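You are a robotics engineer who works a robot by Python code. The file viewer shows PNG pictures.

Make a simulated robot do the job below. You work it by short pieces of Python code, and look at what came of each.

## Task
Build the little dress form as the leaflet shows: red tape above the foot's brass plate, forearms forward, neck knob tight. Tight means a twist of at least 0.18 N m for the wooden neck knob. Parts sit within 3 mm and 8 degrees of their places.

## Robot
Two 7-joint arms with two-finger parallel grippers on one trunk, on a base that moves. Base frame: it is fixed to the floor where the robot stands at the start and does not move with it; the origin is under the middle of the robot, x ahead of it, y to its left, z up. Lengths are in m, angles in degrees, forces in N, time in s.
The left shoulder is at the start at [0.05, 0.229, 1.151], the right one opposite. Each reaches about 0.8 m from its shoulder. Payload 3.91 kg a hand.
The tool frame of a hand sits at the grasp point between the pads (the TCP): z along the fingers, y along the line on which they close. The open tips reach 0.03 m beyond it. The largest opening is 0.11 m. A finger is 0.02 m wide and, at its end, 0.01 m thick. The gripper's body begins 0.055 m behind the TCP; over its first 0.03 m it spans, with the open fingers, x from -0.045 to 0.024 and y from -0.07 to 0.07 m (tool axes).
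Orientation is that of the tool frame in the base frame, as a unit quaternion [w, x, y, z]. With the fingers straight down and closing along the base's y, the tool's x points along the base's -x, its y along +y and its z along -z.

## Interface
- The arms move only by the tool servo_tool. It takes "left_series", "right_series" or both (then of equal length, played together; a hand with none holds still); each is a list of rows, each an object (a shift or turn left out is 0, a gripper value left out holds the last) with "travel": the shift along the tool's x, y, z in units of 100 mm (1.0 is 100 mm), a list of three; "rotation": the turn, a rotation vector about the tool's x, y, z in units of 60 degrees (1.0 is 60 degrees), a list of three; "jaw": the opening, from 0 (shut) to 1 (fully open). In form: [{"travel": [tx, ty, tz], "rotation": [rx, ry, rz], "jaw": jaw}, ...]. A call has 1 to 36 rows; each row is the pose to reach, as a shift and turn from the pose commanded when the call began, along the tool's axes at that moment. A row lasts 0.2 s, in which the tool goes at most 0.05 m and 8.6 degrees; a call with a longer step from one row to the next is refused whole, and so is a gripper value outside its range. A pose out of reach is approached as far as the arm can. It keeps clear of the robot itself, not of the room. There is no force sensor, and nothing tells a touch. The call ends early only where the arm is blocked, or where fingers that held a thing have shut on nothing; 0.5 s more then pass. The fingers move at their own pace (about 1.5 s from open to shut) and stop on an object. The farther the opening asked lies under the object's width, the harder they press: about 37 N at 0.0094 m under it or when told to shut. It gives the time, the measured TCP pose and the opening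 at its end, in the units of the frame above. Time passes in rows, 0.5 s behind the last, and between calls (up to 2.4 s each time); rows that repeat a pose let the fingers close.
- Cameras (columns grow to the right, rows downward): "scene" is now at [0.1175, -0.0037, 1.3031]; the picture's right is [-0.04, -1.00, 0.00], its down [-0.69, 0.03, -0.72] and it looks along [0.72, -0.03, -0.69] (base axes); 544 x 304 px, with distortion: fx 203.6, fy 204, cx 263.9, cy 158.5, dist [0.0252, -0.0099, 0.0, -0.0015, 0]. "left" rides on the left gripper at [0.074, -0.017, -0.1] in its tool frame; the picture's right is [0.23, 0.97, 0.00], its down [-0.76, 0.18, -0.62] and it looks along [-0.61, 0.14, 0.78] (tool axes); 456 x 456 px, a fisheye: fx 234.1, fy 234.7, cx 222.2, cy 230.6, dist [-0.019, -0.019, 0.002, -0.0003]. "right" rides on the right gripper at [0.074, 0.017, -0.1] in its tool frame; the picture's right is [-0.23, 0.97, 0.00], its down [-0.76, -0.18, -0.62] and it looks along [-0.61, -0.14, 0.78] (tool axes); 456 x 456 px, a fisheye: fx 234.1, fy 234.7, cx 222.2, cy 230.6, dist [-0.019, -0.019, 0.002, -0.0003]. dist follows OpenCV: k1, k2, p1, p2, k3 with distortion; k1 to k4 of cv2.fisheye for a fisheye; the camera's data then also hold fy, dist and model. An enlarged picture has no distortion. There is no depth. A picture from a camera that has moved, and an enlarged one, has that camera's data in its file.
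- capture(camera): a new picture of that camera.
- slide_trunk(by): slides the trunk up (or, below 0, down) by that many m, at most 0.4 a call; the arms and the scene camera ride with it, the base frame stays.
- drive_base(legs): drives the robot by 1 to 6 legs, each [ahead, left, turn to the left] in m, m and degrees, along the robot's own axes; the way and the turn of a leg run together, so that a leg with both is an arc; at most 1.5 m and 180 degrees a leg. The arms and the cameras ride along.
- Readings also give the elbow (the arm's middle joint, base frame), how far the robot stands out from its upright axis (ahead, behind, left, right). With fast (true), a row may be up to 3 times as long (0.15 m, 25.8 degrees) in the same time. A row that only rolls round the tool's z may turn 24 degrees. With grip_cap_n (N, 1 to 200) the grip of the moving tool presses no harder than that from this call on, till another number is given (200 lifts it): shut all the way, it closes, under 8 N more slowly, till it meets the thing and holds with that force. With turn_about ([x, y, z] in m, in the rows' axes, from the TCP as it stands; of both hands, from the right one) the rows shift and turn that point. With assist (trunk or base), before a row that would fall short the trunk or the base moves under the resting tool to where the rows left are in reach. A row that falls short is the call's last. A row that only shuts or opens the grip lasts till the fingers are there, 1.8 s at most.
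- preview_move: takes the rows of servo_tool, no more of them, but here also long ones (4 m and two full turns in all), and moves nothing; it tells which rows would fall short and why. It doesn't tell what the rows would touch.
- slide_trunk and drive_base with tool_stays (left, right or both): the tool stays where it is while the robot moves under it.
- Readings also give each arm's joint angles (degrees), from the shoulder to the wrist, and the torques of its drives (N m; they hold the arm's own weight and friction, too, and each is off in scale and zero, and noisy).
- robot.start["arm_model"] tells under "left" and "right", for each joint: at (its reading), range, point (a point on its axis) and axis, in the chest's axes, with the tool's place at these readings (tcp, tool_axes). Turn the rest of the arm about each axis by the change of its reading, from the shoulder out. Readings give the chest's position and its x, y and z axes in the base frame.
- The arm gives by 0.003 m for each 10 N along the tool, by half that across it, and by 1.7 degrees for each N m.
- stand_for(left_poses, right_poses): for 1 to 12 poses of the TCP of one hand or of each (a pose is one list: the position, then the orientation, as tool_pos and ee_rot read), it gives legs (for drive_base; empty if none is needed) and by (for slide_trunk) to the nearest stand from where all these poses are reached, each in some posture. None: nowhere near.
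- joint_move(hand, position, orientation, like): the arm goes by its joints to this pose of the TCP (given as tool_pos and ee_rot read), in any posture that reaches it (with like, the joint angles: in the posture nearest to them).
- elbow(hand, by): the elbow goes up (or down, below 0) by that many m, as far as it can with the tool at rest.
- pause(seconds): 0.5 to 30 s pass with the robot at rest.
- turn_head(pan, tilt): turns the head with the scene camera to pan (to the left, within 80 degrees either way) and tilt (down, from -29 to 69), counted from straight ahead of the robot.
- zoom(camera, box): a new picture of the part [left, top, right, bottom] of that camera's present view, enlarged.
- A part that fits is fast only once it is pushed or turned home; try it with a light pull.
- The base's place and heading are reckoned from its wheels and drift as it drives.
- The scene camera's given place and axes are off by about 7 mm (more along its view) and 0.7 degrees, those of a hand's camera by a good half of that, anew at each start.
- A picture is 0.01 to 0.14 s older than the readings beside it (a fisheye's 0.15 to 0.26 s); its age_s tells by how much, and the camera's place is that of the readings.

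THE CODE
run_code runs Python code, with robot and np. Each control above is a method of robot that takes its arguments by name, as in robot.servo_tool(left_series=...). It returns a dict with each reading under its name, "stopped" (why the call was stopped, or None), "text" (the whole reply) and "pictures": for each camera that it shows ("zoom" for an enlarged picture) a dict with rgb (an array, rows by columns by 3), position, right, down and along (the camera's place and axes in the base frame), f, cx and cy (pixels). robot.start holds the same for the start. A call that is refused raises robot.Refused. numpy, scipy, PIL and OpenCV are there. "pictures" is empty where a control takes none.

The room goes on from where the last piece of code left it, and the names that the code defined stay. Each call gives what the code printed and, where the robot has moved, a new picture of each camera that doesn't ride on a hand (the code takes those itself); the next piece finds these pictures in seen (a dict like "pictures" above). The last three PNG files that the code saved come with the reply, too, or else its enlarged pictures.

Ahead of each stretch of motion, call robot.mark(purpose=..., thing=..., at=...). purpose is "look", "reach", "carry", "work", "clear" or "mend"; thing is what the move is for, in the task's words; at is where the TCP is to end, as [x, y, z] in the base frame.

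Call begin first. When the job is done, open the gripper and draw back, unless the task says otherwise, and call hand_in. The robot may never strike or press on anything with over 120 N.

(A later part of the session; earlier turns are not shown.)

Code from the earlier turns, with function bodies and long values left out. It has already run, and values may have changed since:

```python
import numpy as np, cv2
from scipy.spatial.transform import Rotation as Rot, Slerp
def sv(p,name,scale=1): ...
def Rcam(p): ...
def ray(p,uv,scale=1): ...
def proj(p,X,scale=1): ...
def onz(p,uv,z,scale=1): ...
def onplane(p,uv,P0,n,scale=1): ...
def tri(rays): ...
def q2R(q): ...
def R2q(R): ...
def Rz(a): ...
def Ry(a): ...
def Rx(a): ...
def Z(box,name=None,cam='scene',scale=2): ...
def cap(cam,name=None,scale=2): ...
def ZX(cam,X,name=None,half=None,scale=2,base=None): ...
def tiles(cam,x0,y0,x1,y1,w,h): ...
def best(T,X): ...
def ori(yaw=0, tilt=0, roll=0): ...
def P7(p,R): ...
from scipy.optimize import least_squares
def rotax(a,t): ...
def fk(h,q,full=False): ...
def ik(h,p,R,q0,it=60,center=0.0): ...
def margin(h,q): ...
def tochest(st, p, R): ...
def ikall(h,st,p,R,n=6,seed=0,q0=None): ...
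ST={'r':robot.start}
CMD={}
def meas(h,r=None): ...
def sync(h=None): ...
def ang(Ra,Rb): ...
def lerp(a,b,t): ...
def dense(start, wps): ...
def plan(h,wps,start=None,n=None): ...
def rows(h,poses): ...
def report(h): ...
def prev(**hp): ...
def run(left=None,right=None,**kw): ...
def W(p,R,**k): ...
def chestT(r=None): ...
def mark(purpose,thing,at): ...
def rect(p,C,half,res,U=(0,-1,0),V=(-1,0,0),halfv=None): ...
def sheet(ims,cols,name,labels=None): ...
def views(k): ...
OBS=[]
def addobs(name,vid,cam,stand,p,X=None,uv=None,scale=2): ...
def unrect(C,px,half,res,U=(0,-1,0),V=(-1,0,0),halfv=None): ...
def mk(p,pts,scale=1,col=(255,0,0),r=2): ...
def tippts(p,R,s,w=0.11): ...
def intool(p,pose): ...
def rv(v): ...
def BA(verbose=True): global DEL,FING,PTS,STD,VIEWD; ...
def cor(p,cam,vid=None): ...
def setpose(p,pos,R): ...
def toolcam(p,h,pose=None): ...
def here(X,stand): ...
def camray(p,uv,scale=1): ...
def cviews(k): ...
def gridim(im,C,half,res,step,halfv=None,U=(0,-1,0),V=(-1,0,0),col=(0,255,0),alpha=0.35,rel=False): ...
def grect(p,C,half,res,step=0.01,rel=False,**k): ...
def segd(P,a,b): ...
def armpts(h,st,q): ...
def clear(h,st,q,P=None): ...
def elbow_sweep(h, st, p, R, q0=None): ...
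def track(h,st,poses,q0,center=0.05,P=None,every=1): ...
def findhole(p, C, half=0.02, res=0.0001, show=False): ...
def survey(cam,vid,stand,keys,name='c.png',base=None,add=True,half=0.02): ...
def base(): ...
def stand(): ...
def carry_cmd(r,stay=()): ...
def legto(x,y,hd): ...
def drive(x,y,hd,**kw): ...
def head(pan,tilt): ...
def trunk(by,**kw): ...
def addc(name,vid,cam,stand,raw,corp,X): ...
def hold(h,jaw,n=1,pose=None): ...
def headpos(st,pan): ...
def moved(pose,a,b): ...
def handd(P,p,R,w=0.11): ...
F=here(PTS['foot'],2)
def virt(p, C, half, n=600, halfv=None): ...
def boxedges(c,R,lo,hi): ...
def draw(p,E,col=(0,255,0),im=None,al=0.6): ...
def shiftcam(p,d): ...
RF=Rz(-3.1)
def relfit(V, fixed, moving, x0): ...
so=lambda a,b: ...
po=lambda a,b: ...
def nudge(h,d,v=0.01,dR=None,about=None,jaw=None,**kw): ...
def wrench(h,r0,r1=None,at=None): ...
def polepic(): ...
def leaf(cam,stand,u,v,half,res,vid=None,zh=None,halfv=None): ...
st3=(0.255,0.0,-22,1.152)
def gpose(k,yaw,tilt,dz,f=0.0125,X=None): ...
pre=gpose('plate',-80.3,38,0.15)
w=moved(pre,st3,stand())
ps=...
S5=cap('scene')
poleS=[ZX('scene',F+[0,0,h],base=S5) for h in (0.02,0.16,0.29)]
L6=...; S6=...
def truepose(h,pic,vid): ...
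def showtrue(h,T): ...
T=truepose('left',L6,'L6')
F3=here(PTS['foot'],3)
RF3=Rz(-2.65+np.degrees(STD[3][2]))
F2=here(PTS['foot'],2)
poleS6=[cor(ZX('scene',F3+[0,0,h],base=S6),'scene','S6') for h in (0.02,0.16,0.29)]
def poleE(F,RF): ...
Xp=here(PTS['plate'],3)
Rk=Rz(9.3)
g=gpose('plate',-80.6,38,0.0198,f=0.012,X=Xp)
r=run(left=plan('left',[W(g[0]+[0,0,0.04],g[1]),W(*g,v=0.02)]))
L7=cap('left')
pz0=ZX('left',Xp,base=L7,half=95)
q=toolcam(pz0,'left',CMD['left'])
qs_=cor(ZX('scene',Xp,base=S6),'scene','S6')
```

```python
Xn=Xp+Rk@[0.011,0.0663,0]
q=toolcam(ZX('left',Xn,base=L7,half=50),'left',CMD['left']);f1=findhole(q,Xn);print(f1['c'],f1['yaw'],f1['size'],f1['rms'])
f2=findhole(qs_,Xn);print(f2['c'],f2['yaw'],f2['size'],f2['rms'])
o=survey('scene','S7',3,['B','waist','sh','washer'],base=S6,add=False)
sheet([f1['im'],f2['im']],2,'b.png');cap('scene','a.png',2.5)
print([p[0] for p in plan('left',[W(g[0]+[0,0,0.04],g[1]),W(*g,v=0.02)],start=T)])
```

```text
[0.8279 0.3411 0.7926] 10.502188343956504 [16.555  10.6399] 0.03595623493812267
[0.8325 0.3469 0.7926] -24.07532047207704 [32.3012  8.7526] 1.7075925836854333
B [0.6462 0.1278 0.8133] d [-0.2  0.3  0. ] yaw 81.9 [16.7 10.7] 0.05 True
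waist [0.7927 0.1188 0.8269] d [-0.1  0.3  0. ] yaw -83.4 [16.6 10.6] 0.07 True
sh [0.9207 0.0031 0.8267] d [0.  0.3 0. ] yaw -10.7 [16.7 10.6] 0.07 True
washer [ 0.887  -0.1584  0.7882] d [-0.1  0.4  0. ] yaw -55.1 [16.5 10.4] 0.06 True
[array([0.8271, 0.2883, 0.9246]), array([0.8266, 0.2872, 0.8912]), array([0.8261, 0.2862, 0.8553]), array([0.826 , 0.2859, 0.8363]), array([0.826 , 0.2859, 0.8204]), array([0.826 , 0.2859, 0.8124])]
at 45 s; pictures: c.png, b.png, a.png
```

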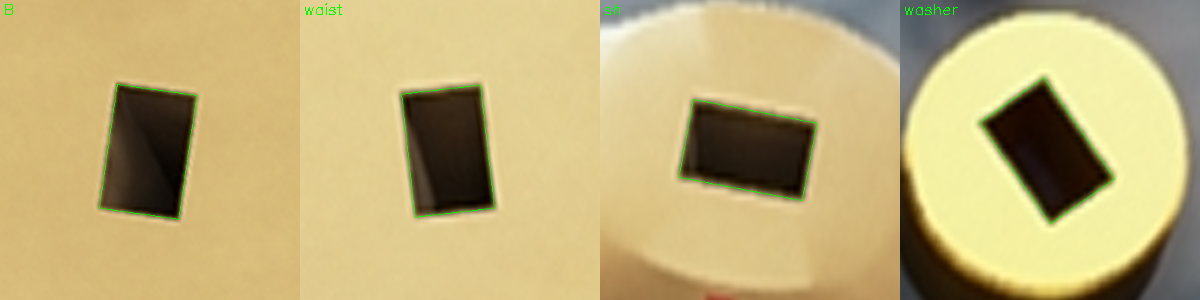

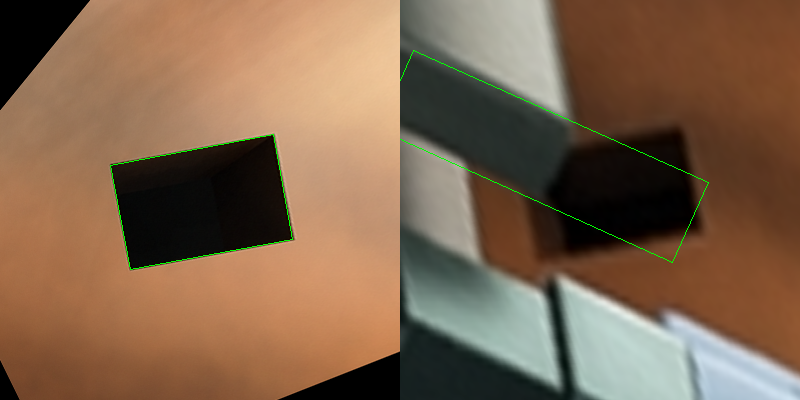

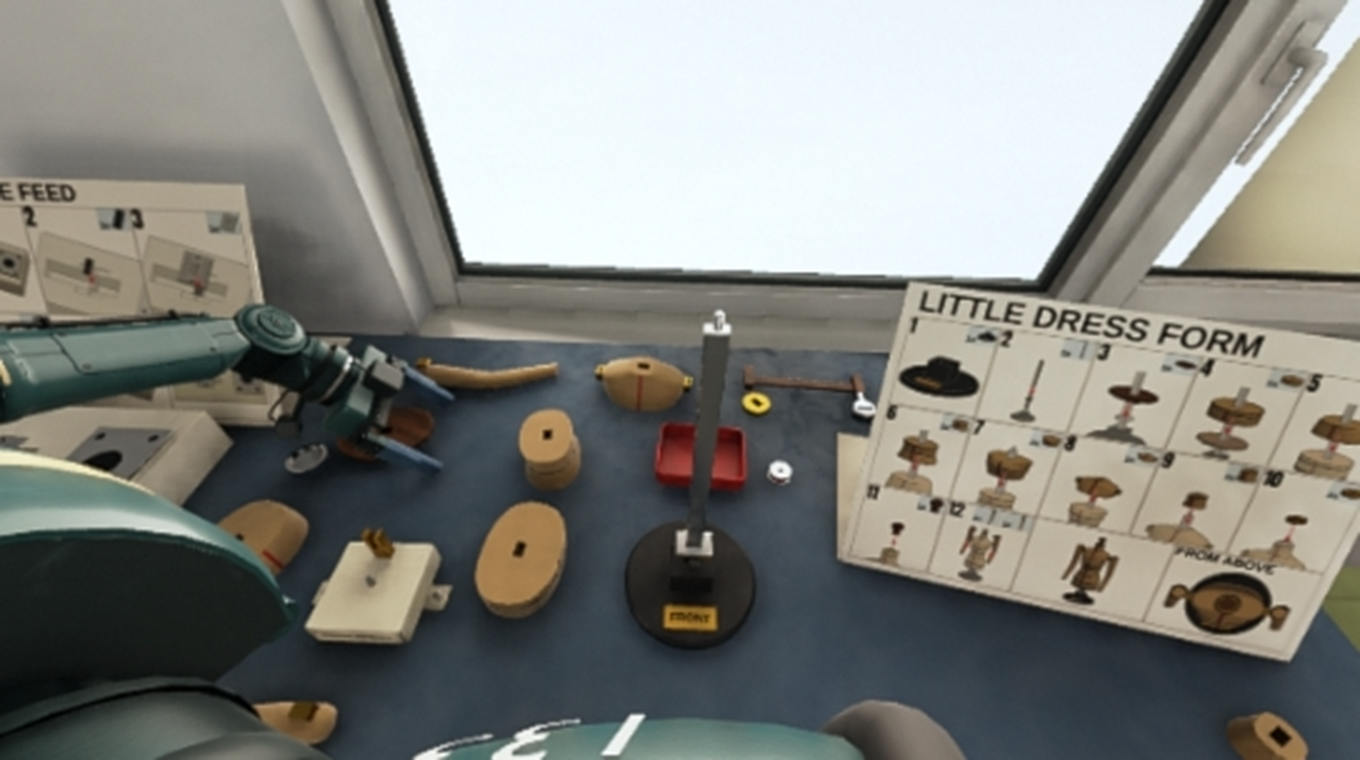

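```python
OBS[:]=[o for o in OBS if o[1]!='L7']
Xp=np.array([0.828,0.3395,Xp[2]]);Rk=Rz(10.3)
g=gpose('plate',-79.7,38,0.019,f=0.012,X=Xp);p,R=CMD['left']
mark('mend','dark oval plate',g[0])
r=run(left=plan('left',[W(g[0]+Rk@[0,-0.05,0.006],g[1],v=0.02,r=0.01),W(*g,v=0.02)]))
L7=cap('left');sv(L7['rgb'][::-1,::-1],'a.png',2)
pz0=ZX('left',Xp,base=L7,half=95)
q=toolcam(pz0,'left',CMD['left'])
qs_=cor(ZX('scene',Xp,base=S6),'scene','S6')
sheet([grect(q,Xp,0.07,0.00025,0.01,rel=True,halfv=0.06,U=Rk@[0,-1,0],V=Rk@[-1,0,0]),mk(qs_,np.r_[tippts(*CMD['left'],-1),tippts(*CMD['left'],1)],2)],1,'b.png');0
```

```text
t=46.6 left p=[0.8262 0.3501 0.8112] err_mm=[ 0.3 -1.2 -0.4] err_deg=[-0.08 -0.27 -0.09] grip=0.1095 stopped=None
   q [32.9, 84.1, -64.7, 68.4, 142.6, -57.7, -101.1] tau [6.26, 12.14, 4.65, -0.59, 0.61, 0.0, 0.07] elbow [0.5443, 0.462, 1.1123] chest [0.2623, -0.0001, 1.1514]
at 47 s; pictures: scene, a.png, b.png
```

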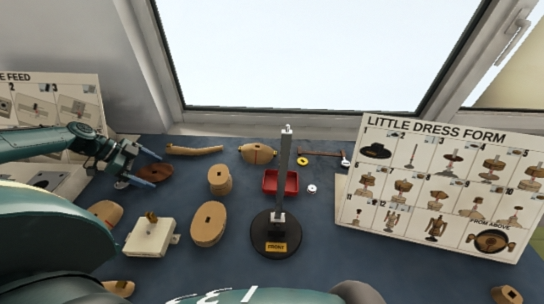

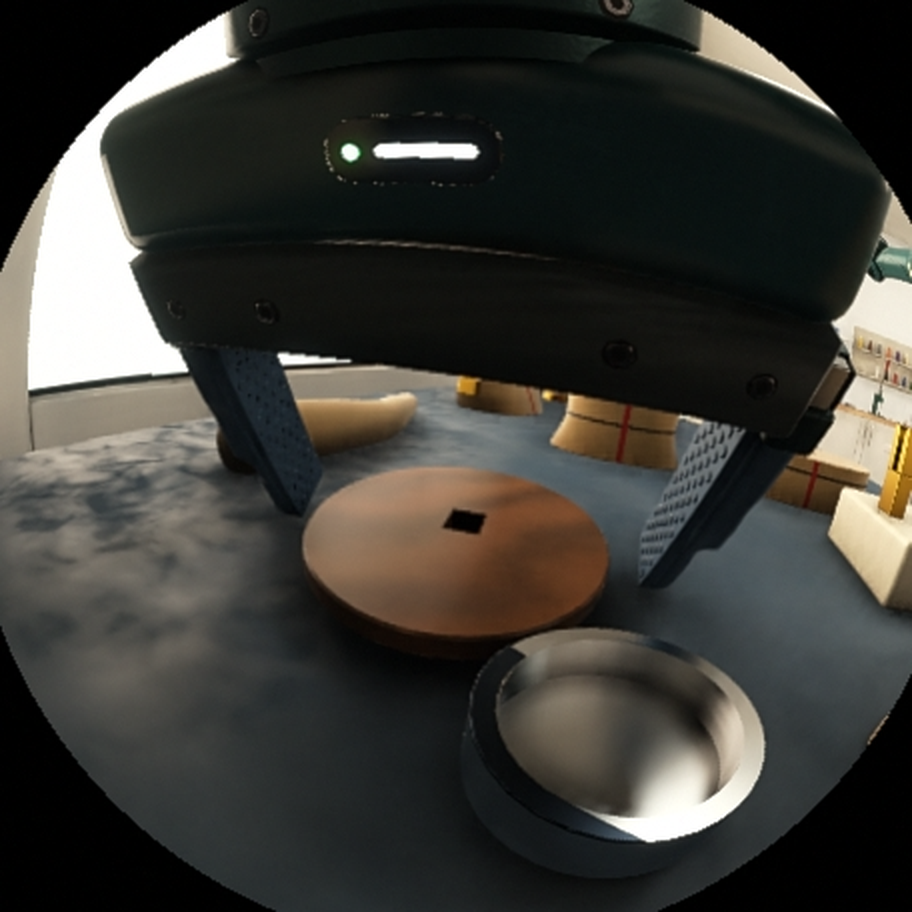

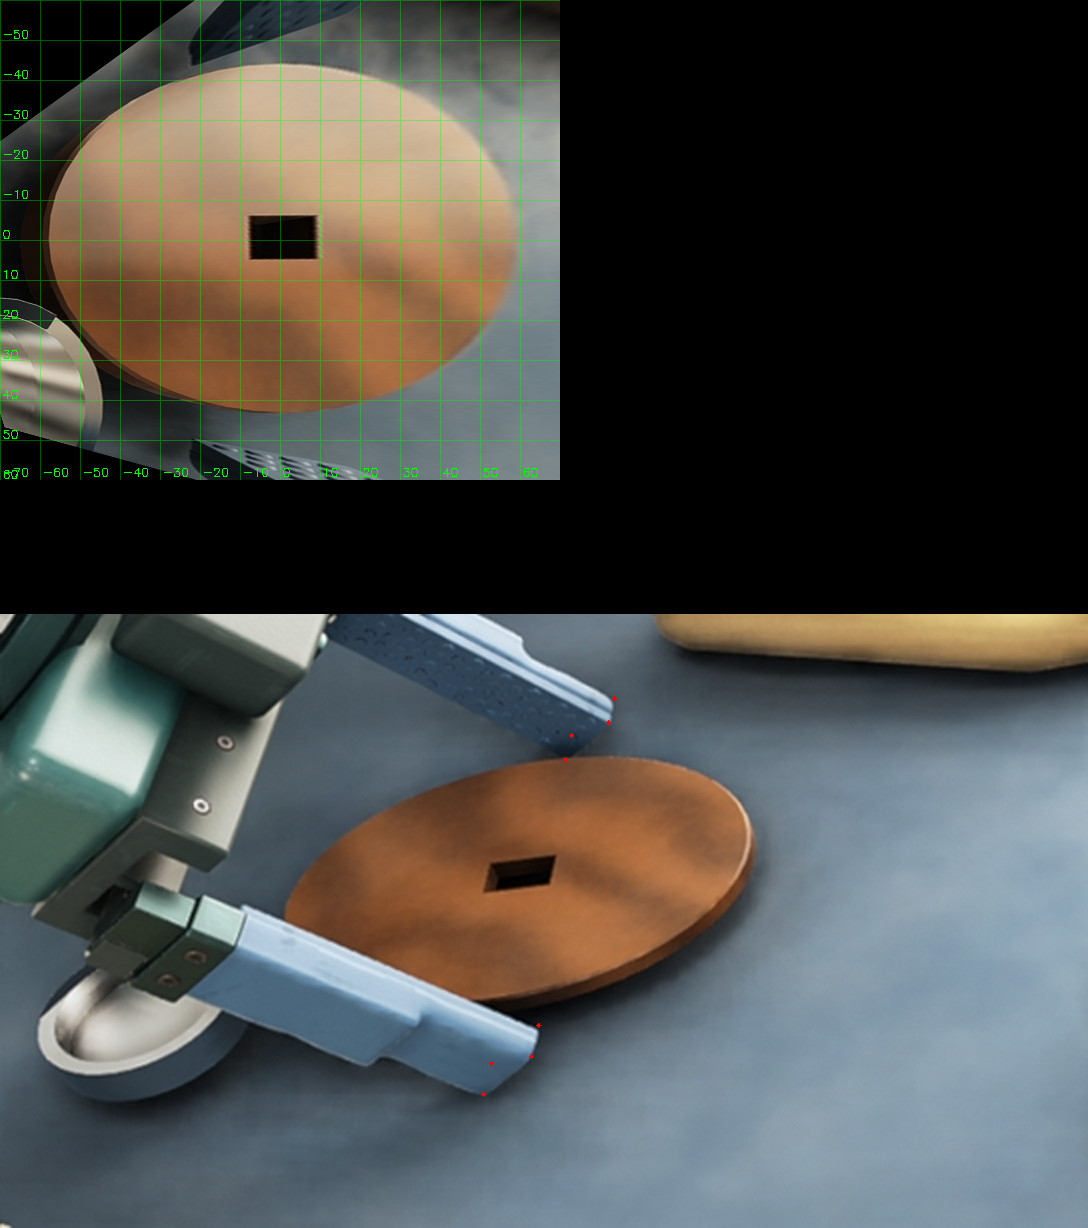

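```python
mark('reach','dark oval plate',g[0])
r=run(left=hold('left',0))
pz1=ZX('left',Xp,base=L7,half=95);G=CMD['left']
hb=proj(L7,Xp)[0]
def handzoom(h,uv,half): 
    u=min(max(uv[0],half),456-half);v=min(max(uv[1],half),456-half);return Z([u-half,v-half,u+half,v+half],cam=h)
f=findhole(toolcam(handzoom('left',hb,38),'left',G),Xp);print(f['c']-Xp,f['yaw'],f['size'])
PT=F3+[0,0,0.2895];yawF=-2.65+np.degrees(STD[3][2])
HO=(G[1].T@(f['c']-G[0]),G[1].T@Rz(f['yaw']))   # held part in the tool frame
def toolfor(X,Rp): R=Rp@HO[1].T;return np.array(X)-R@HO[0],R
if 0.08<r['left_grip_width']<0.09 and np.linalg.norm(f['c']-Xp)<0.005:
    tp=toolfor(PT+[0,0,0.028],Rz(yawF))
    mark('carry','dark oval plate',tp[0])
    ps=plan('left',[W(G[0]+[0,0,0.07],G[1],v=0.03),W(tp[0]+[0.01,0.13,0.012],tp[1]),W(tp[0]+[0,0,0.010],tp[1],v=0.03,r=0.01),W(*tp,v=0.01)])
    r=run(left=ps)
    pz2=handzoom('left',hb,95)
    sheet([grect(toolcam(q,'left',G),Xp,0.07,0.00025,0.01,rel=True,halfv=0.06,U=Rk@[0,-1,0],V=Rk@[-1,0,0]) for q in (pz1,pz2)],2,'b.png')
    L8=cap('left');sv(L8['rgb'][::-1,::-1],'a.png',2);ZX('scene',PT,'c.png',base=S6,half=70)
```

```text
t=47.7 left p=[0.8262 0.3502 0.8107] err_mm=[ 0.3 -1.1 -0.9] err_deg=[ 0.07 -0.25 -0.08] grip=0.0864 stopped=None
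   q [32.8, 84.1, -64.7, 68.3, 142.6, -57.7, -101.1] tau [6.34, 12.92, 4.7, -0.23, 0.71, -0.05, 0.09] elbow [0.5443, 0.462, 1.1123] chest [0.2623, -0.0, 1.1514]
[ 0.0009 -0.0029  0.    ] 10.809457577725254 [17.1973 11.1059]
t=52.4 left p=[ 0.6281 -0.0348  1.1606] err_mm=[-0.3  1.4 -0.9] err_deg=[-0.16 -0.18 -0.19] grip=0.0864 stopped=None
   q [75.8, 45.0, -36.2, 127.3, 102.1, -93.0, 10.8] tau [10.6, 2.31, 4.11, -1.44, 0.08, 0.8, 0.02] elbow [0.6857, 0.3005, 1.11] chest [0.2623, -0.0001, 1.1512]
at 52 s; pictures: scene, b.png, a.png, c.png
```

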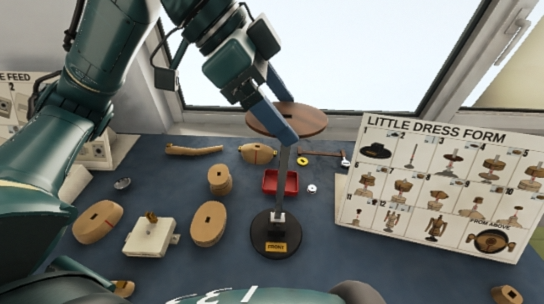

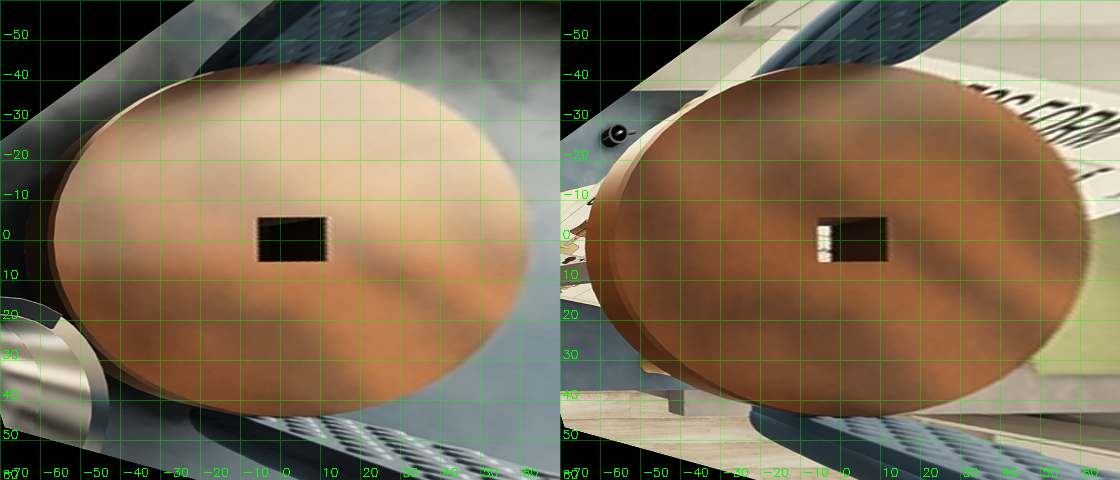

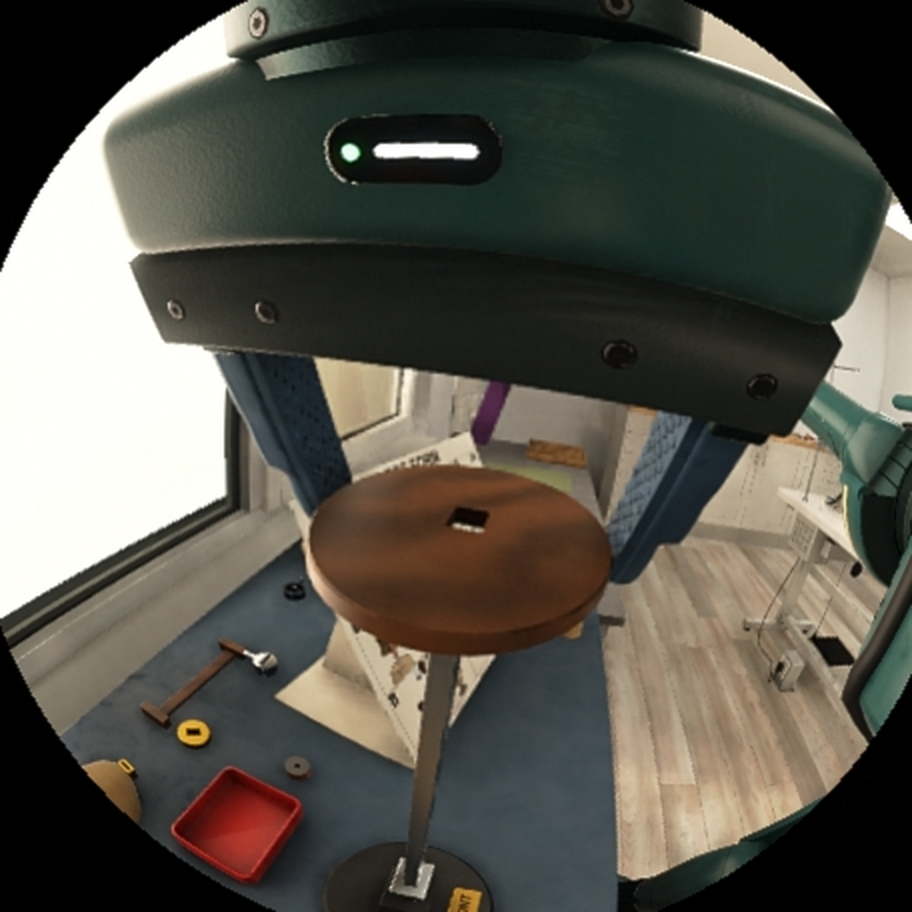

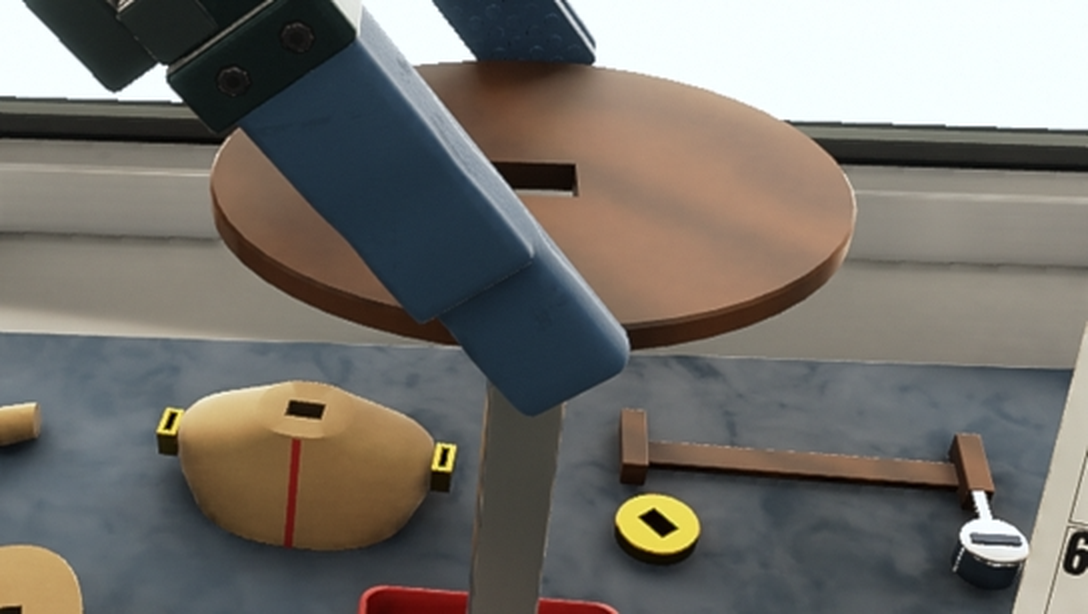

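```python
lib8=r'''
def strip(p,C,z0,z1,half=0.02,res=0.0001,vres=0.0004):
    a=np.array(C)-p['position'];a[2]=0;a/=np.linalg.norm(a);U=np.cross(a,[0,0,1.])
    n=int(round(2*half/res));u=(np.arange(n)-n/2)*res;z=np.arange(z0,z1,-vres)
    X=np.array(C)[None,None]+u[None,:,None]*U+z[:,None,None]*np.array([0,0,1.])
    uv=proj(p,X.reshape(-1,3)).reshape(len(z),n,2).astype(np.float32)
    return cv2.remap(np.asarray(p['rgb']).astype(np.uint8),uv[...,0],uv[...,1],cv2.INTER_CUBIC),U,u,z
def poleline(p,C,RF,z0,z1,half=0.02):
    # centre line of the pole in this view: offset along U at C's height, and slope
    from scipy.ndimage import map_coordinates
    from scipy.optimize import minimize
    im,U,u,z=strip(p,C,z0,z1,half);g=cv2.GaussianBlur(im.astype(np.float32),(0,0),1.5)
    gx=np.sqrt(np.linalg.norm(cv2.Sobel(g,cv2.CV_32F,1,0),axis=2));gx[cv2.erode(im.max(2),np.ones((15,15),np.uint8))==0]=0
    ul=np.abs(RF.T@U);w=max(ul[0]*.0042+ul[1]*.008,ul[0]*.005+ul[1]*.0072);zm=z.mean();yy=np.arange(len(z));res=u[1]-u[0]
    def sc(x): return -sum(map_coordinates(gx,[yy,(x[0]*1e-3+np.radians(x[1])*(z-zm)+s*(w+x[2]*1e-3)-u[0])/res],order=1).mean() for s in (-1,1))+max(0,abs(x[2])-0.35)*20
    G=[(sc((a,b,0)),a,b) for a in np.arange(-9,9,0.25) for b in np.arange(-2,2.01,0.25)];_,a,b=min(G)
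    x=minimize(sc,[a,b,0.0],method='Nelder-Mead',options=dict(initial_simplex=np.array([a,b,0.0])+np.r_[np.zeros((1,3)),np.eye(3)*0.15])).x
    for s in (-1,1):
        for k in range(0,len(z),6): im[k,int(round((x[0]*1e-3+np.radians(x[1])*(z[k]-zm)+s*(w+x[2]*1e-3)-u[0])/res))]=(0,255,0)
    sl=np.radians(x[1]);return dict(off=x[0]*1e-3-sl*zm,slope=sl,U=U,dw=x[2],im=im)
def alignto(p,C,pl):
    # move the camera so that the pole's line is upright through C
    ax=np.cross(pl['U'],[0,0,1.]);R=rv(ax*pl['slope'])
    return setpose(p,np.array(C)+R@(p['position']-np.array(C)-pl['U']*pl['off']),R@Rcam(p))
'''
open('lib8.py','w').write(lib8); exec(lib8)
def pole_views(h,Xh,zs=(-0.035,-0.13),zh=(-0.05,-0.16)):
    b=cap(h);tc=lambda q: toolcam(q,h,CMD[h])
    s1=cor(ZX('scene',PT+[0,0,np.mean(zs)],base=SB,half=60),'scene',SV);s2=cor(ZX('scene',Xh,base=SB),'scene',SV)
    h1=tc(ZX(h,PT+[0,0,np.mean(zh)],base=b,half=50));h2=tc(ZX(h,Xh,base=b))
    ps=poleline(s1,PT,RF3,*zs);ph=poleline(h1,PT,RF3,*zh)
    for n,x in (('scene',ps),(h,ph)): print(n,'off',round(x['off']*1e3,2),'slope deg',round(np.degrees(x['slope']),2),'dw',round(x['dw'],2),x['U'])
    return alignto(s2,PT,ps),alignto(h2,PT,ph),ps,ph
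SB,SV=S6,'S6'
Xh=PT+[0,0,0.028]
vS,vH,ps_,ph_=pole_views('left',Xh)
def holeE(X,R=None): return boxedges(X,RF3 if R is None else R,(-.0053,-.0083,0),(.0053,.0083,0))
VS,VH=virt(vS,Xh,0.015,600,0.008),virt(vH,Xh,0.015,600,0.008)
sheet([draw(VS,holeE(Xh)),draw(VH,holeE(Xh)),ps_['im'],ph_['im']],2,'a.png');0
```

```text
scene off -0.48 slope deg -0.13 dw -0.2 [-0.1545 -0.988   0.    ]
left off -1.14 slope deg -0.23 dw -0.06 [-0.9974 -0.072   0.    ]
at 52 s; pictures: a.png
```

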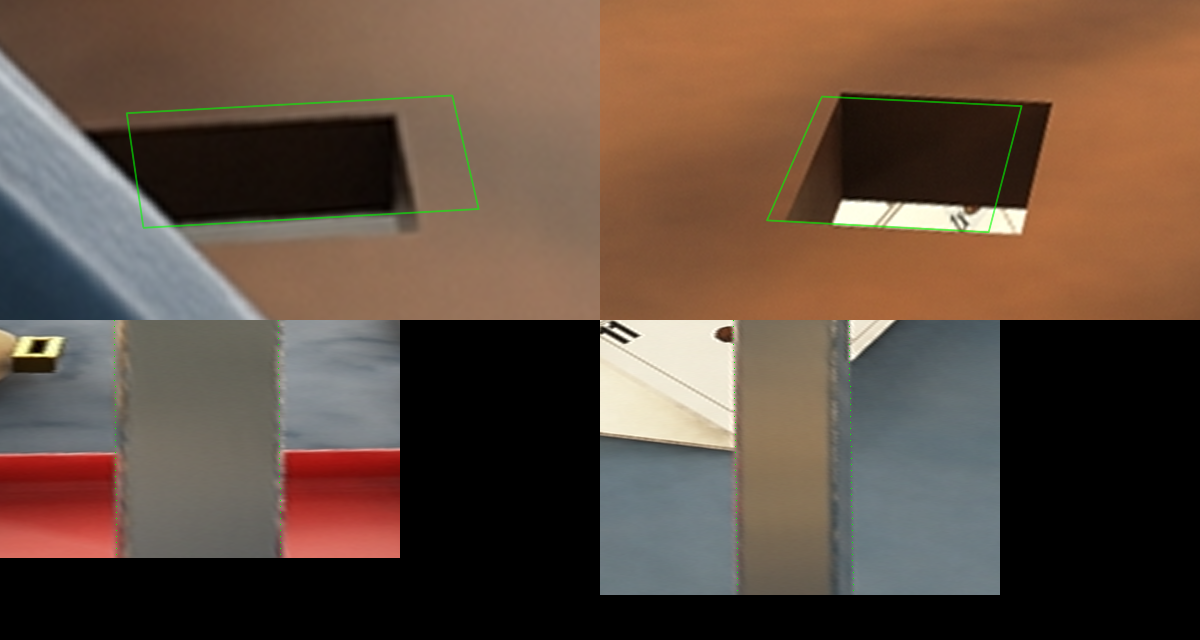

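```python
def holefit(V,picks,X0,size=(.0106,.0166)):
    # picks: (view,sx,sy,uv); each view may slide up and along its line of sight
    Ad=[np.array([v['along'][0],v['along'][1],0])/np.linalg.norm(v['along'][:2]) for v in V]
    def f(x):
        R=Rz(x[3]*1e3)@RF3
        r=[proj(shiftcam(V[i],Ad[i]*x[6+2*i]+[0,0,x[7+2*i]]),x[:3]+R@[sx*(size[0]+x[4])/2,sy*(size[1]+x[5])/2,0])[0]-uv for i,sx,sy,uv in picks]
        return np.r_[np.nan_to_num(np.ravel(r))/2,x[4:6]/0.0002,x[6:]/np.array([.001,.001]+[.002,.002]*(len(V)-1))]
    s=least_squares(f,np.r_[X0,np.zeros(3+2*len(V))],x_scale=1e-3)
    print('hole-pole mm',((s.x[:3]-PT)*1e3).round(2),'yaw',round(s.x[3]*1e3,2),'other',(s.x[4:]*1e3).round(1),'res',np.abs(s.fun).max().round(1),'sd',(np.sqrt(np.diag(np.linalg.inv(s.jac.T@s.jac)))[:4]*1e3).round(2))
    return s.x[:3],s.x[3]*1e3
X,dy=holefit([VS,VH],[(0,1,-1,(398,115)),(0,-1,-1,(421,231)),(1,1,-1,(239,92)),(1,-1,-1,(453,103)),(1,-1,1,(422,235)),(1,1,1,(186,222))],Xh,(.0111,.0171))
Xh=PT+[0,0,0.010]
mark('carry','dark oval plate',CMD['left'][0]+Xh-X)
r=nudge('left',Xh-X,v=0.008,dR=Rz(-dy),about=X)
vS,vH,ps_,ph_=pole_views('left',Xh,(-0.05,-0.15),(-0.055,-0.17))
VS,VH=virt(vS,Xh,0.015,600,0.008),virt(vH,Xh,0.015,600,0.008)
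sheet([draw(VS,holeE(Xh)+[(PT,PT+[0,0,.02])]),draw(VH,holeE(Xh)+[(PT,PT+[0,0,.02])]),ps_['im'],ph_['im']],2,'a.png');0
```

```text
hole-pole mm [-1.53  3.3  28.25] yaw 0.04 other [-0.1 -0.1 -0.1  0.3 -0.3 -1.1] res 0.8 sd [0.05 0.11 1.03 0.3 ]
t=53.5 left p=[ 0.6277 -0.0418  1.1436] err_mm=[-2.3 -2.3  0.3] err_deg=[-0.08 -0.06 -0.02] grip=0.0864 stopped=None
   q [73.2, 45.4, -37.3, 128.5, 99.6, -91.3, 10.0] tau [10.66, 1.67, 4.03, -0.83, 0.07, 0.78, 0.07] elbow [0.6828, 0.3039, 1.1015] chest [0.2623, -0.0001, 1.1512]
scene off -0.42 slope deg -0.17 dw -0.15 [-0.1545 -0.988   0.    ]
left off -0.69 slope deg -0.14 dw -0.06 [-0.9981 -0.0613  0.    ]
at 54 s; pictures: scene, a.png
```

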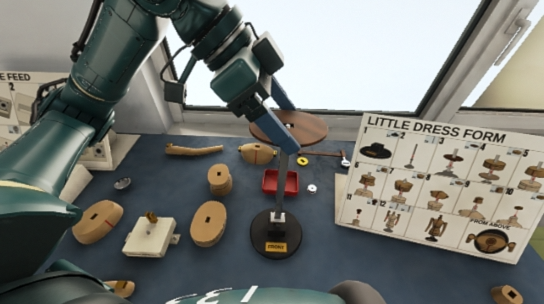

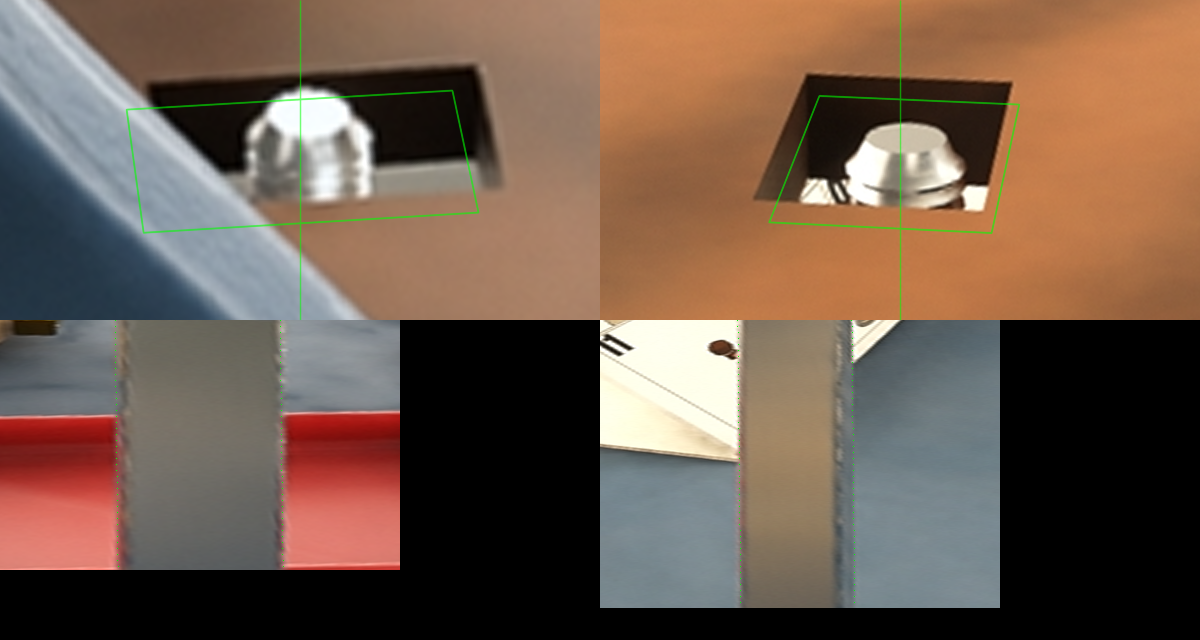

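```python
rf=ST['r'];p,R=CMD['left'];d=np.array([-0.0008,0.0008,0])
r=run(left=plan('left',[W(p+d-[0,0,0.001],R,v=0.002,r=0),W(p+d-[0,0,0.0085],R,v=0.003)]));wrench('left',rf,at=HO[0])
def topviews(h,Xh,half=0.015,hv=0.012):
    s2=cor(ZX('scene',Xh,base=SB),'scene',SV);h2=toolcam(ZX(h,Xh),h,CMD[h])
    return virt(s2,Xh,half,600,hv),virt(h2,Xh,half,600,hv)
VS,VH=topviews('left',PT+[0,0,0.003])
sheet([VS['rgb'],VH['rgb']],2,'a.png');0
```

```text
t=54.9 left p=[ 0.6295 -0.0395  1.1345] err_mm=[ 0.3 -0.8 -0.3] err_deg=[-0.08 -0.06 -0.02] grip=0.0864 stopped=None
   q [71.5, 46.2, -37.4, 129.5, 98.7, -90.4, 9.5] tau [10.49, 2.46, 4.11, -0.44, 0.05, 0.83, 0.04] elbow [0.6797, 0.3075, 1.097] chest [0.2623, -0.0001, 1.1512]
   ext F [ 0.4 -1.5  0.8] M [ 0.36  0.09 -0.05] dtau [-0.17  0.79  0.08  0.39 -0.02  0.05 -0.03]
at 55 s; pictures: scene, a.png
```

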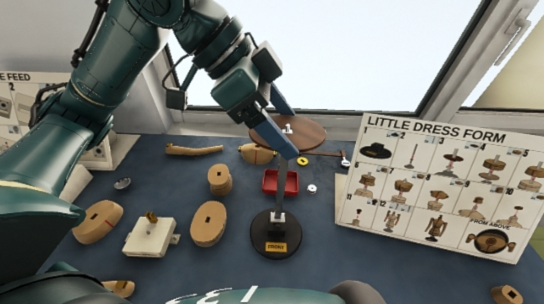

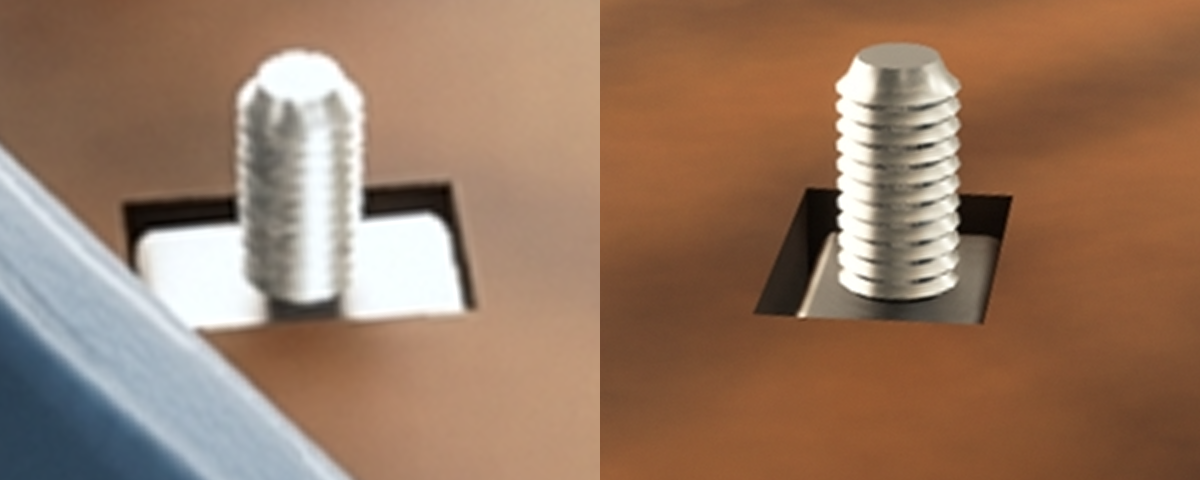

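```python
rf=ST['r'];p,R=CMD['left'];top_cmd=(p.copy(),R.copy())
prev(left=plan('left',[W(p-[0,0,0.2515],R,v=0.02)]))
mark('carry','dark oval plate',p-[0,0,0.2515])
r=nudge('left',[-0.0004,-0.0002,-0.11],v=0.022);wrench('left',rf,at=HO[0])
def heldpos(h): return CMD[h][0]+CMD[h][1]@HO[0]
def footcheck():
    q=cor(ZX('scene',F3+[-0.02,0,-0.02],base=SB),'scene',SV);t=cor(ZX('scene',PT,base=SB),'scene',SV)
    c=[here(PTS[k],STAND) for k in ('frNL','frNR','frFR','frFL')]
    return [draw(virt(q,np.mean(c,0),0.035,600,0.018),list(zip(c,c[1:]+c[:1]))),draw(virt(t,PT+[0,0,0.003],0.025,600,0.013),boxedges(PT,RF3,(-.005,-.008,-.03),(.005,.008,0)))]
STAND=3
Xh=np.r_[PT[:2],heldpos('left')[2]]
VS,VH=topviews('left',Xh)
sheet([draw(VS,holeE(Xh)),draw(VH,holeE(Xh))]+footcheck(),2,'a.png');0
```

```text
{'left': 15} every row is in reach
t=56.7 left p=[ 0.6277 -0.0388  1.0232] err_mm=[-1.1  0.1 -1.6] err_deg=[-0.16 -0.18 -0.15] grip=0.0864 stopped=None
   q [52.4, 52.7, -42.7, 136.0, 83.8, -78.1, 1.9] tau [9.38, 3.92, 4.31, 1.36, 0.14, 0.78, 0.1] elbow [0.6403, 0.3486, 1.0417] chest [0.2623, -0.0001, 1.1512]
   ext F [ 3.9 -5.1  0.7] M [ 0.79  0.5  -0.5 ] dtau [-1.11  1.46  0.2   1.8   0.09 -0.05  0.06]
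at 57 s; pictures: scene, a.png
```

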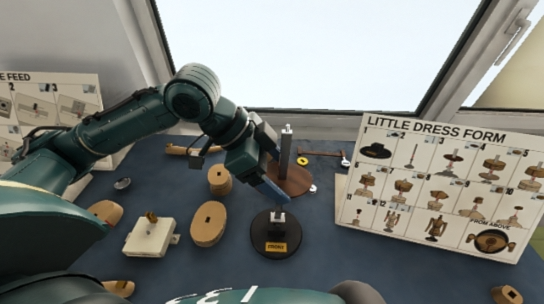

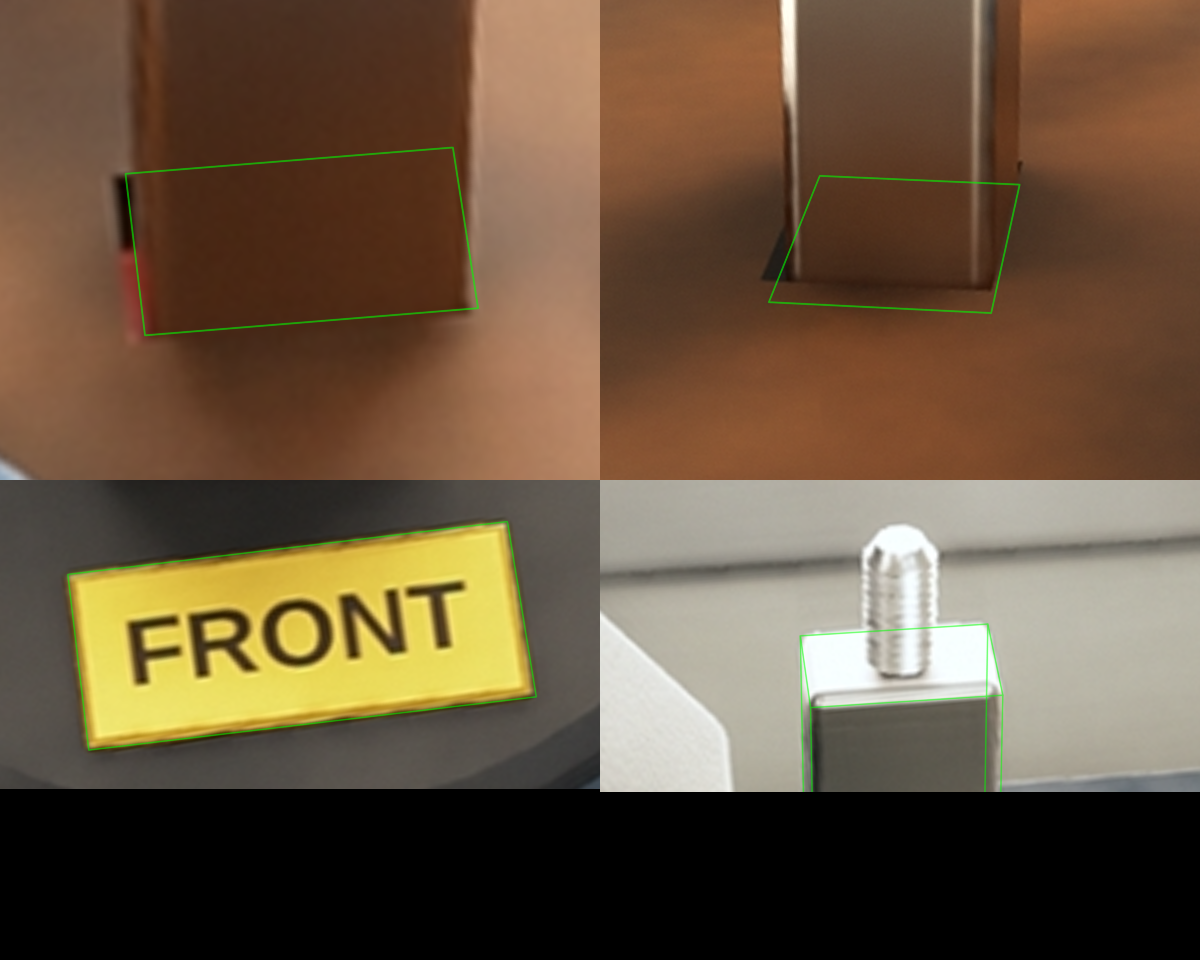

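```python
FREE={'left':[([104.9,49.5,-89.7,83.3,-81.6,102.6,-145.2],[14.15,-1.03,5.45,-0.4,0.21,0.1,0.07]),([99.9,70.3,-77.6,78.9,100.0,-94.9,-30.4],[10.7,-0.85,5.5,0.5,0.42,0.37,0.04]),
([77.3,49.3,-89.3,51.6,89.0,-77.7,-40.1],[15.03,3.0,4.27,0.89,0.14,0.1,0.14]),([46.2,92.9,-59.4,88.2,130.4,-62.8,-76.2],[6.2,10.26,5.72,0.42,0.7,0.3,0.11]),
([36.4,82.6,-65.8,78.5,134.9,-50.8,-90.1],[7.27,11.41,5.18,0.51,0.6,0.16,0.12]),([32.9,84.1,-64.7,68.4,142.6,-57.7,-101.1],[6.3,12.5,4.67,-0.4,0.65,-0.02,0.08]),
([75.8,45.0,-36.2,127.3,102.1,-93.0,10.8],[10.6,2.31,4.11,-1.44,0.08,0.8,0.02]),([73.2,45.4,-37.3,128.5,99.6,-91.3,10.0],[10.66,1.67,4.03,-0.83,0.07,0.78,0.07]),([71.5,46.2,-37.4,129.5,98.7,-90.4,9.5],[10.49,2.46,4.11,-0.44,0.05,0.83,0.04])],
'right':[([85.4,29.5,-62.6,107.8,-86.0,115.1,-101.7],[14.92,-0.24,3.04,-0.69,-0.05,-0.08,0.07]),([117.5,66.8,-73.2,88.1,-91.4,104.6,-158.8],[10.7,-5.7,2.45,-1.0,-0.3,-0.75,0.07])]}
def gcols(h,q):
    p,R,pts,ax=fk(h,q,True);cols=[]
    for P,n in ((pts[3],3),(pts[5],5),(pts[5]+R[:,2]*0.09,7)):
        cols.append([np.cross(ax[j],P-pts[j])[2]*9.81 if j<n else 0 for j in range(7)])
    return np.array(cols).T
def gfit():
    global GM
    C={h:[gcols(h,q) for q,t in FREE[h]] for h in FREE};sg=np.array([.4,.4,.25,.3,.08,.08,.03])
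    def f(x):
        r=[]
        for i,h in enumerate(FREE):
            s,z=x[3+14*i:10+14*i],x[10+14*i:17+14*i]
            r+=[((c@x[:3])*(1+s)+z-np.array(t))/sg for c,(q,t) in zip(C[h],FREE[h])]+[s/0.05,z/sg/2]
        return np.ravel(r)
    s=least_squares(f,np.r_[1,1,1,np.zeros(28)]);GM=s.x;print('masses',s.x[:3],'rms',np.sqrt(np.mean(s.fun**2)))
def gtau(h,q): i=list(FREE).index(h);return gcols(h,q)@GM[:3]*(1+GM[3+14*i:10+14*i])+GM[10+14*i:17+14*i]
def force(h,at=None,r=None):
    r=r or ST['r'];return wrench(h,{h+'_joint torques':gtau(h,r[h+'_joint angles'])},r,at)
def logfree(h): FREE[h].append((ST['r'][h+'_joint angles'],ST['r'][h+'_joint torques']))
gfit();force('left',HO[0])
r=nudge('left',[-0.001,-0.001,-0.141],v=0.022);force('left',HO[0])
Xh=np.r_[PT[:2],heldpos('left')[2]]
VS,VH=topviews('left',Xh);print(Xh-F3)
sheet([draw(VS,holeE(F3+[0,0,0.04])),draw(VH,holeE(Xh))]+footcheck(),2,'a.png')
L9=cap('left');sv(L9['rgb'][::-1,::-1],'b.png',2)
```

```text
masses [2.5973 0.5383 1.2309] rms 0.7913266365029582
   ext F [ 1.  -0.1  0.1] M [ 0.02  0.13 -0.13] dtau [-0.1  -0.06 -0.05  0.38  0.   -0.01  0.03]
t=58.7 left p=[ 0.6265 -0.0403  0.8845] err_mm=[-1.3 -0.4  0.7] err_deg=[-0.08 -0.21  0.03] grip=0.0864 stopped=None
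   q [33.1, 54.3, -52.8, 131.1, 63.8, -61.6, -8.0] tau [7.87, 3.21, 3.66, 4.49, 0.5, 0.99, 0.07] elbow [0.5981, 0.3692, 0.9972] chest [0.2623, 0.0002, 1.1513]
   ext F [2.6 4.1 0.4] M [-0.35  0.19 -0.12] dtau [-0.29 -1.99 -0.62  1.05  0.26  0.21 -0.  ]
[0.     0.     0.0397]
at 59 s; pictures: scene, a.png, b.png
```

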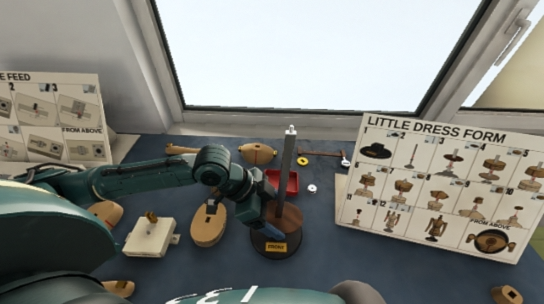

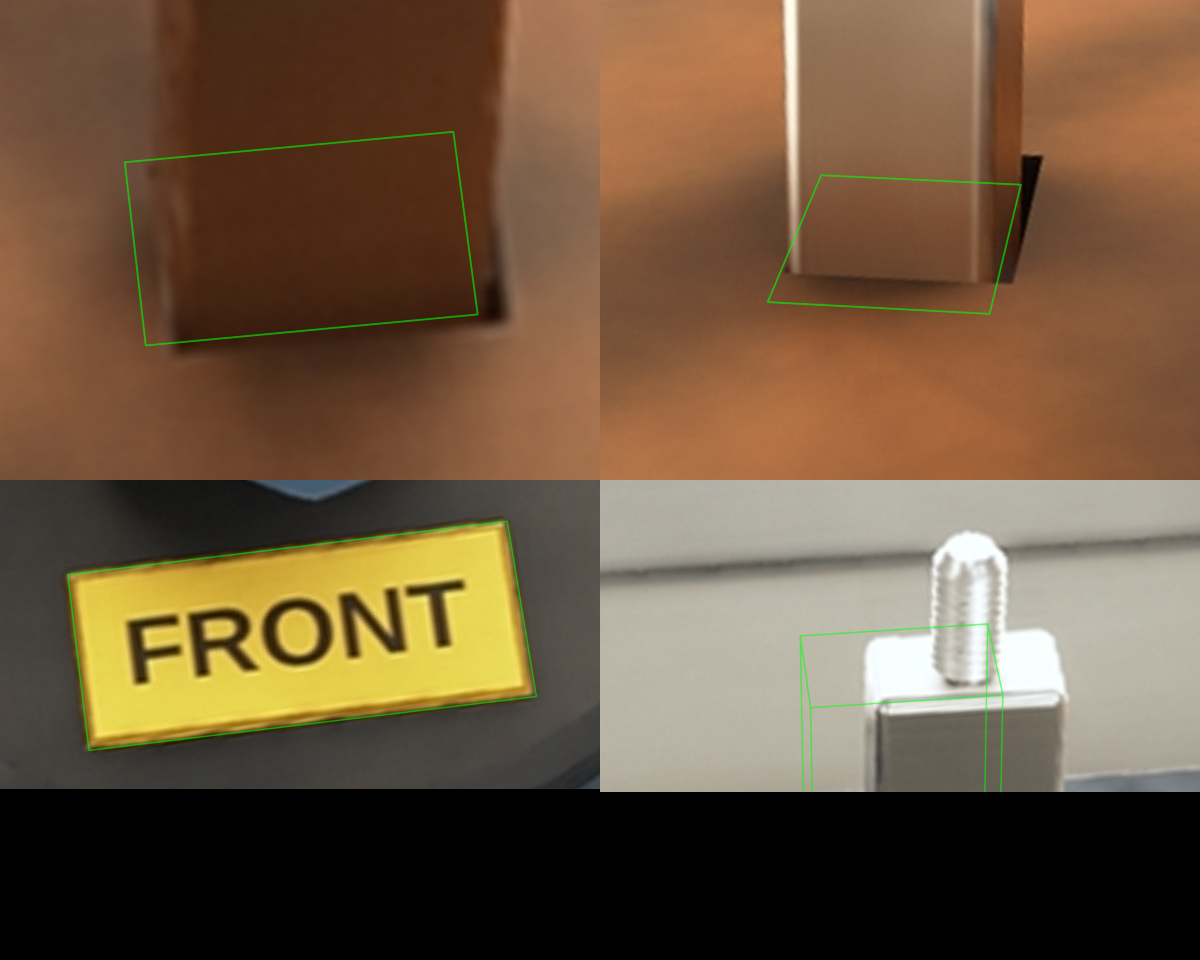

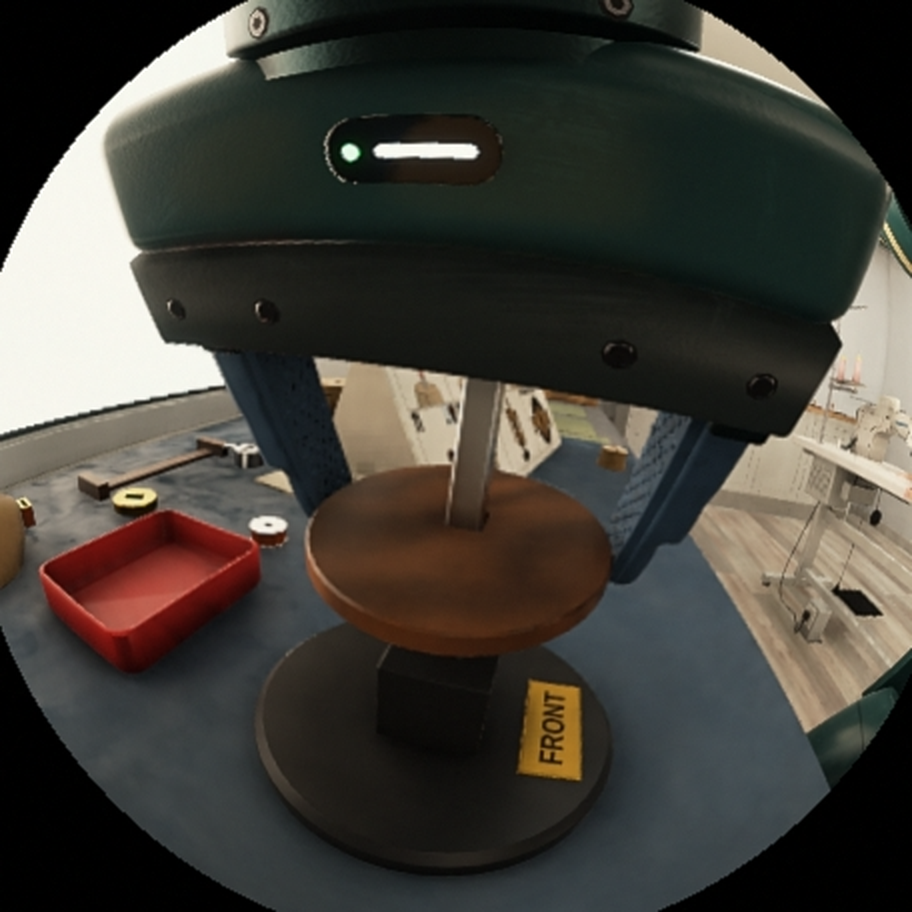

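```python
mark('work','dark oval plate',CMD['left'][0]+[0.0012,0.0018,-0.005])
r=nudge('left',[0.0012,0.0018,-0.005],v=0.003);force('left',HO[0])
Xh=np.r_[PT[:2],F3[2]+0.04]
VS,VH=topviews('left',Xh)
sheet([draw(VS,holeE(F3+[0,0,0.04])),draw(VH,holeE(Xh))]+footcheck(),2,'a.png');0
```

```text
t=59.7 left p=[ 0.6263 -0.0411  0.8832] err_mm=[-2.7 -3.   4.4] err_deg=[-0.6  -0.25 -0.12] grip=0.0864 stopped=None
   q [32.6, 54.8, -52.7, 130.9, 64.0, -60.5, -8.8] tau [5.01, 5.78, 1.92, 2.07, 0.27, -0.17, 0.02] elbow [0.5952, 0.3742, 0.9967] chest [0.2618, 0.0001, 1.1513]
   ext F [0.9 0.3 8.1] M [0.09 0.02 0.05] dtau [-3.09  0.49 -2.37 -1.4   0.03 -0.96 -0.05]
at 60 s; pictures: scene, a.png
```

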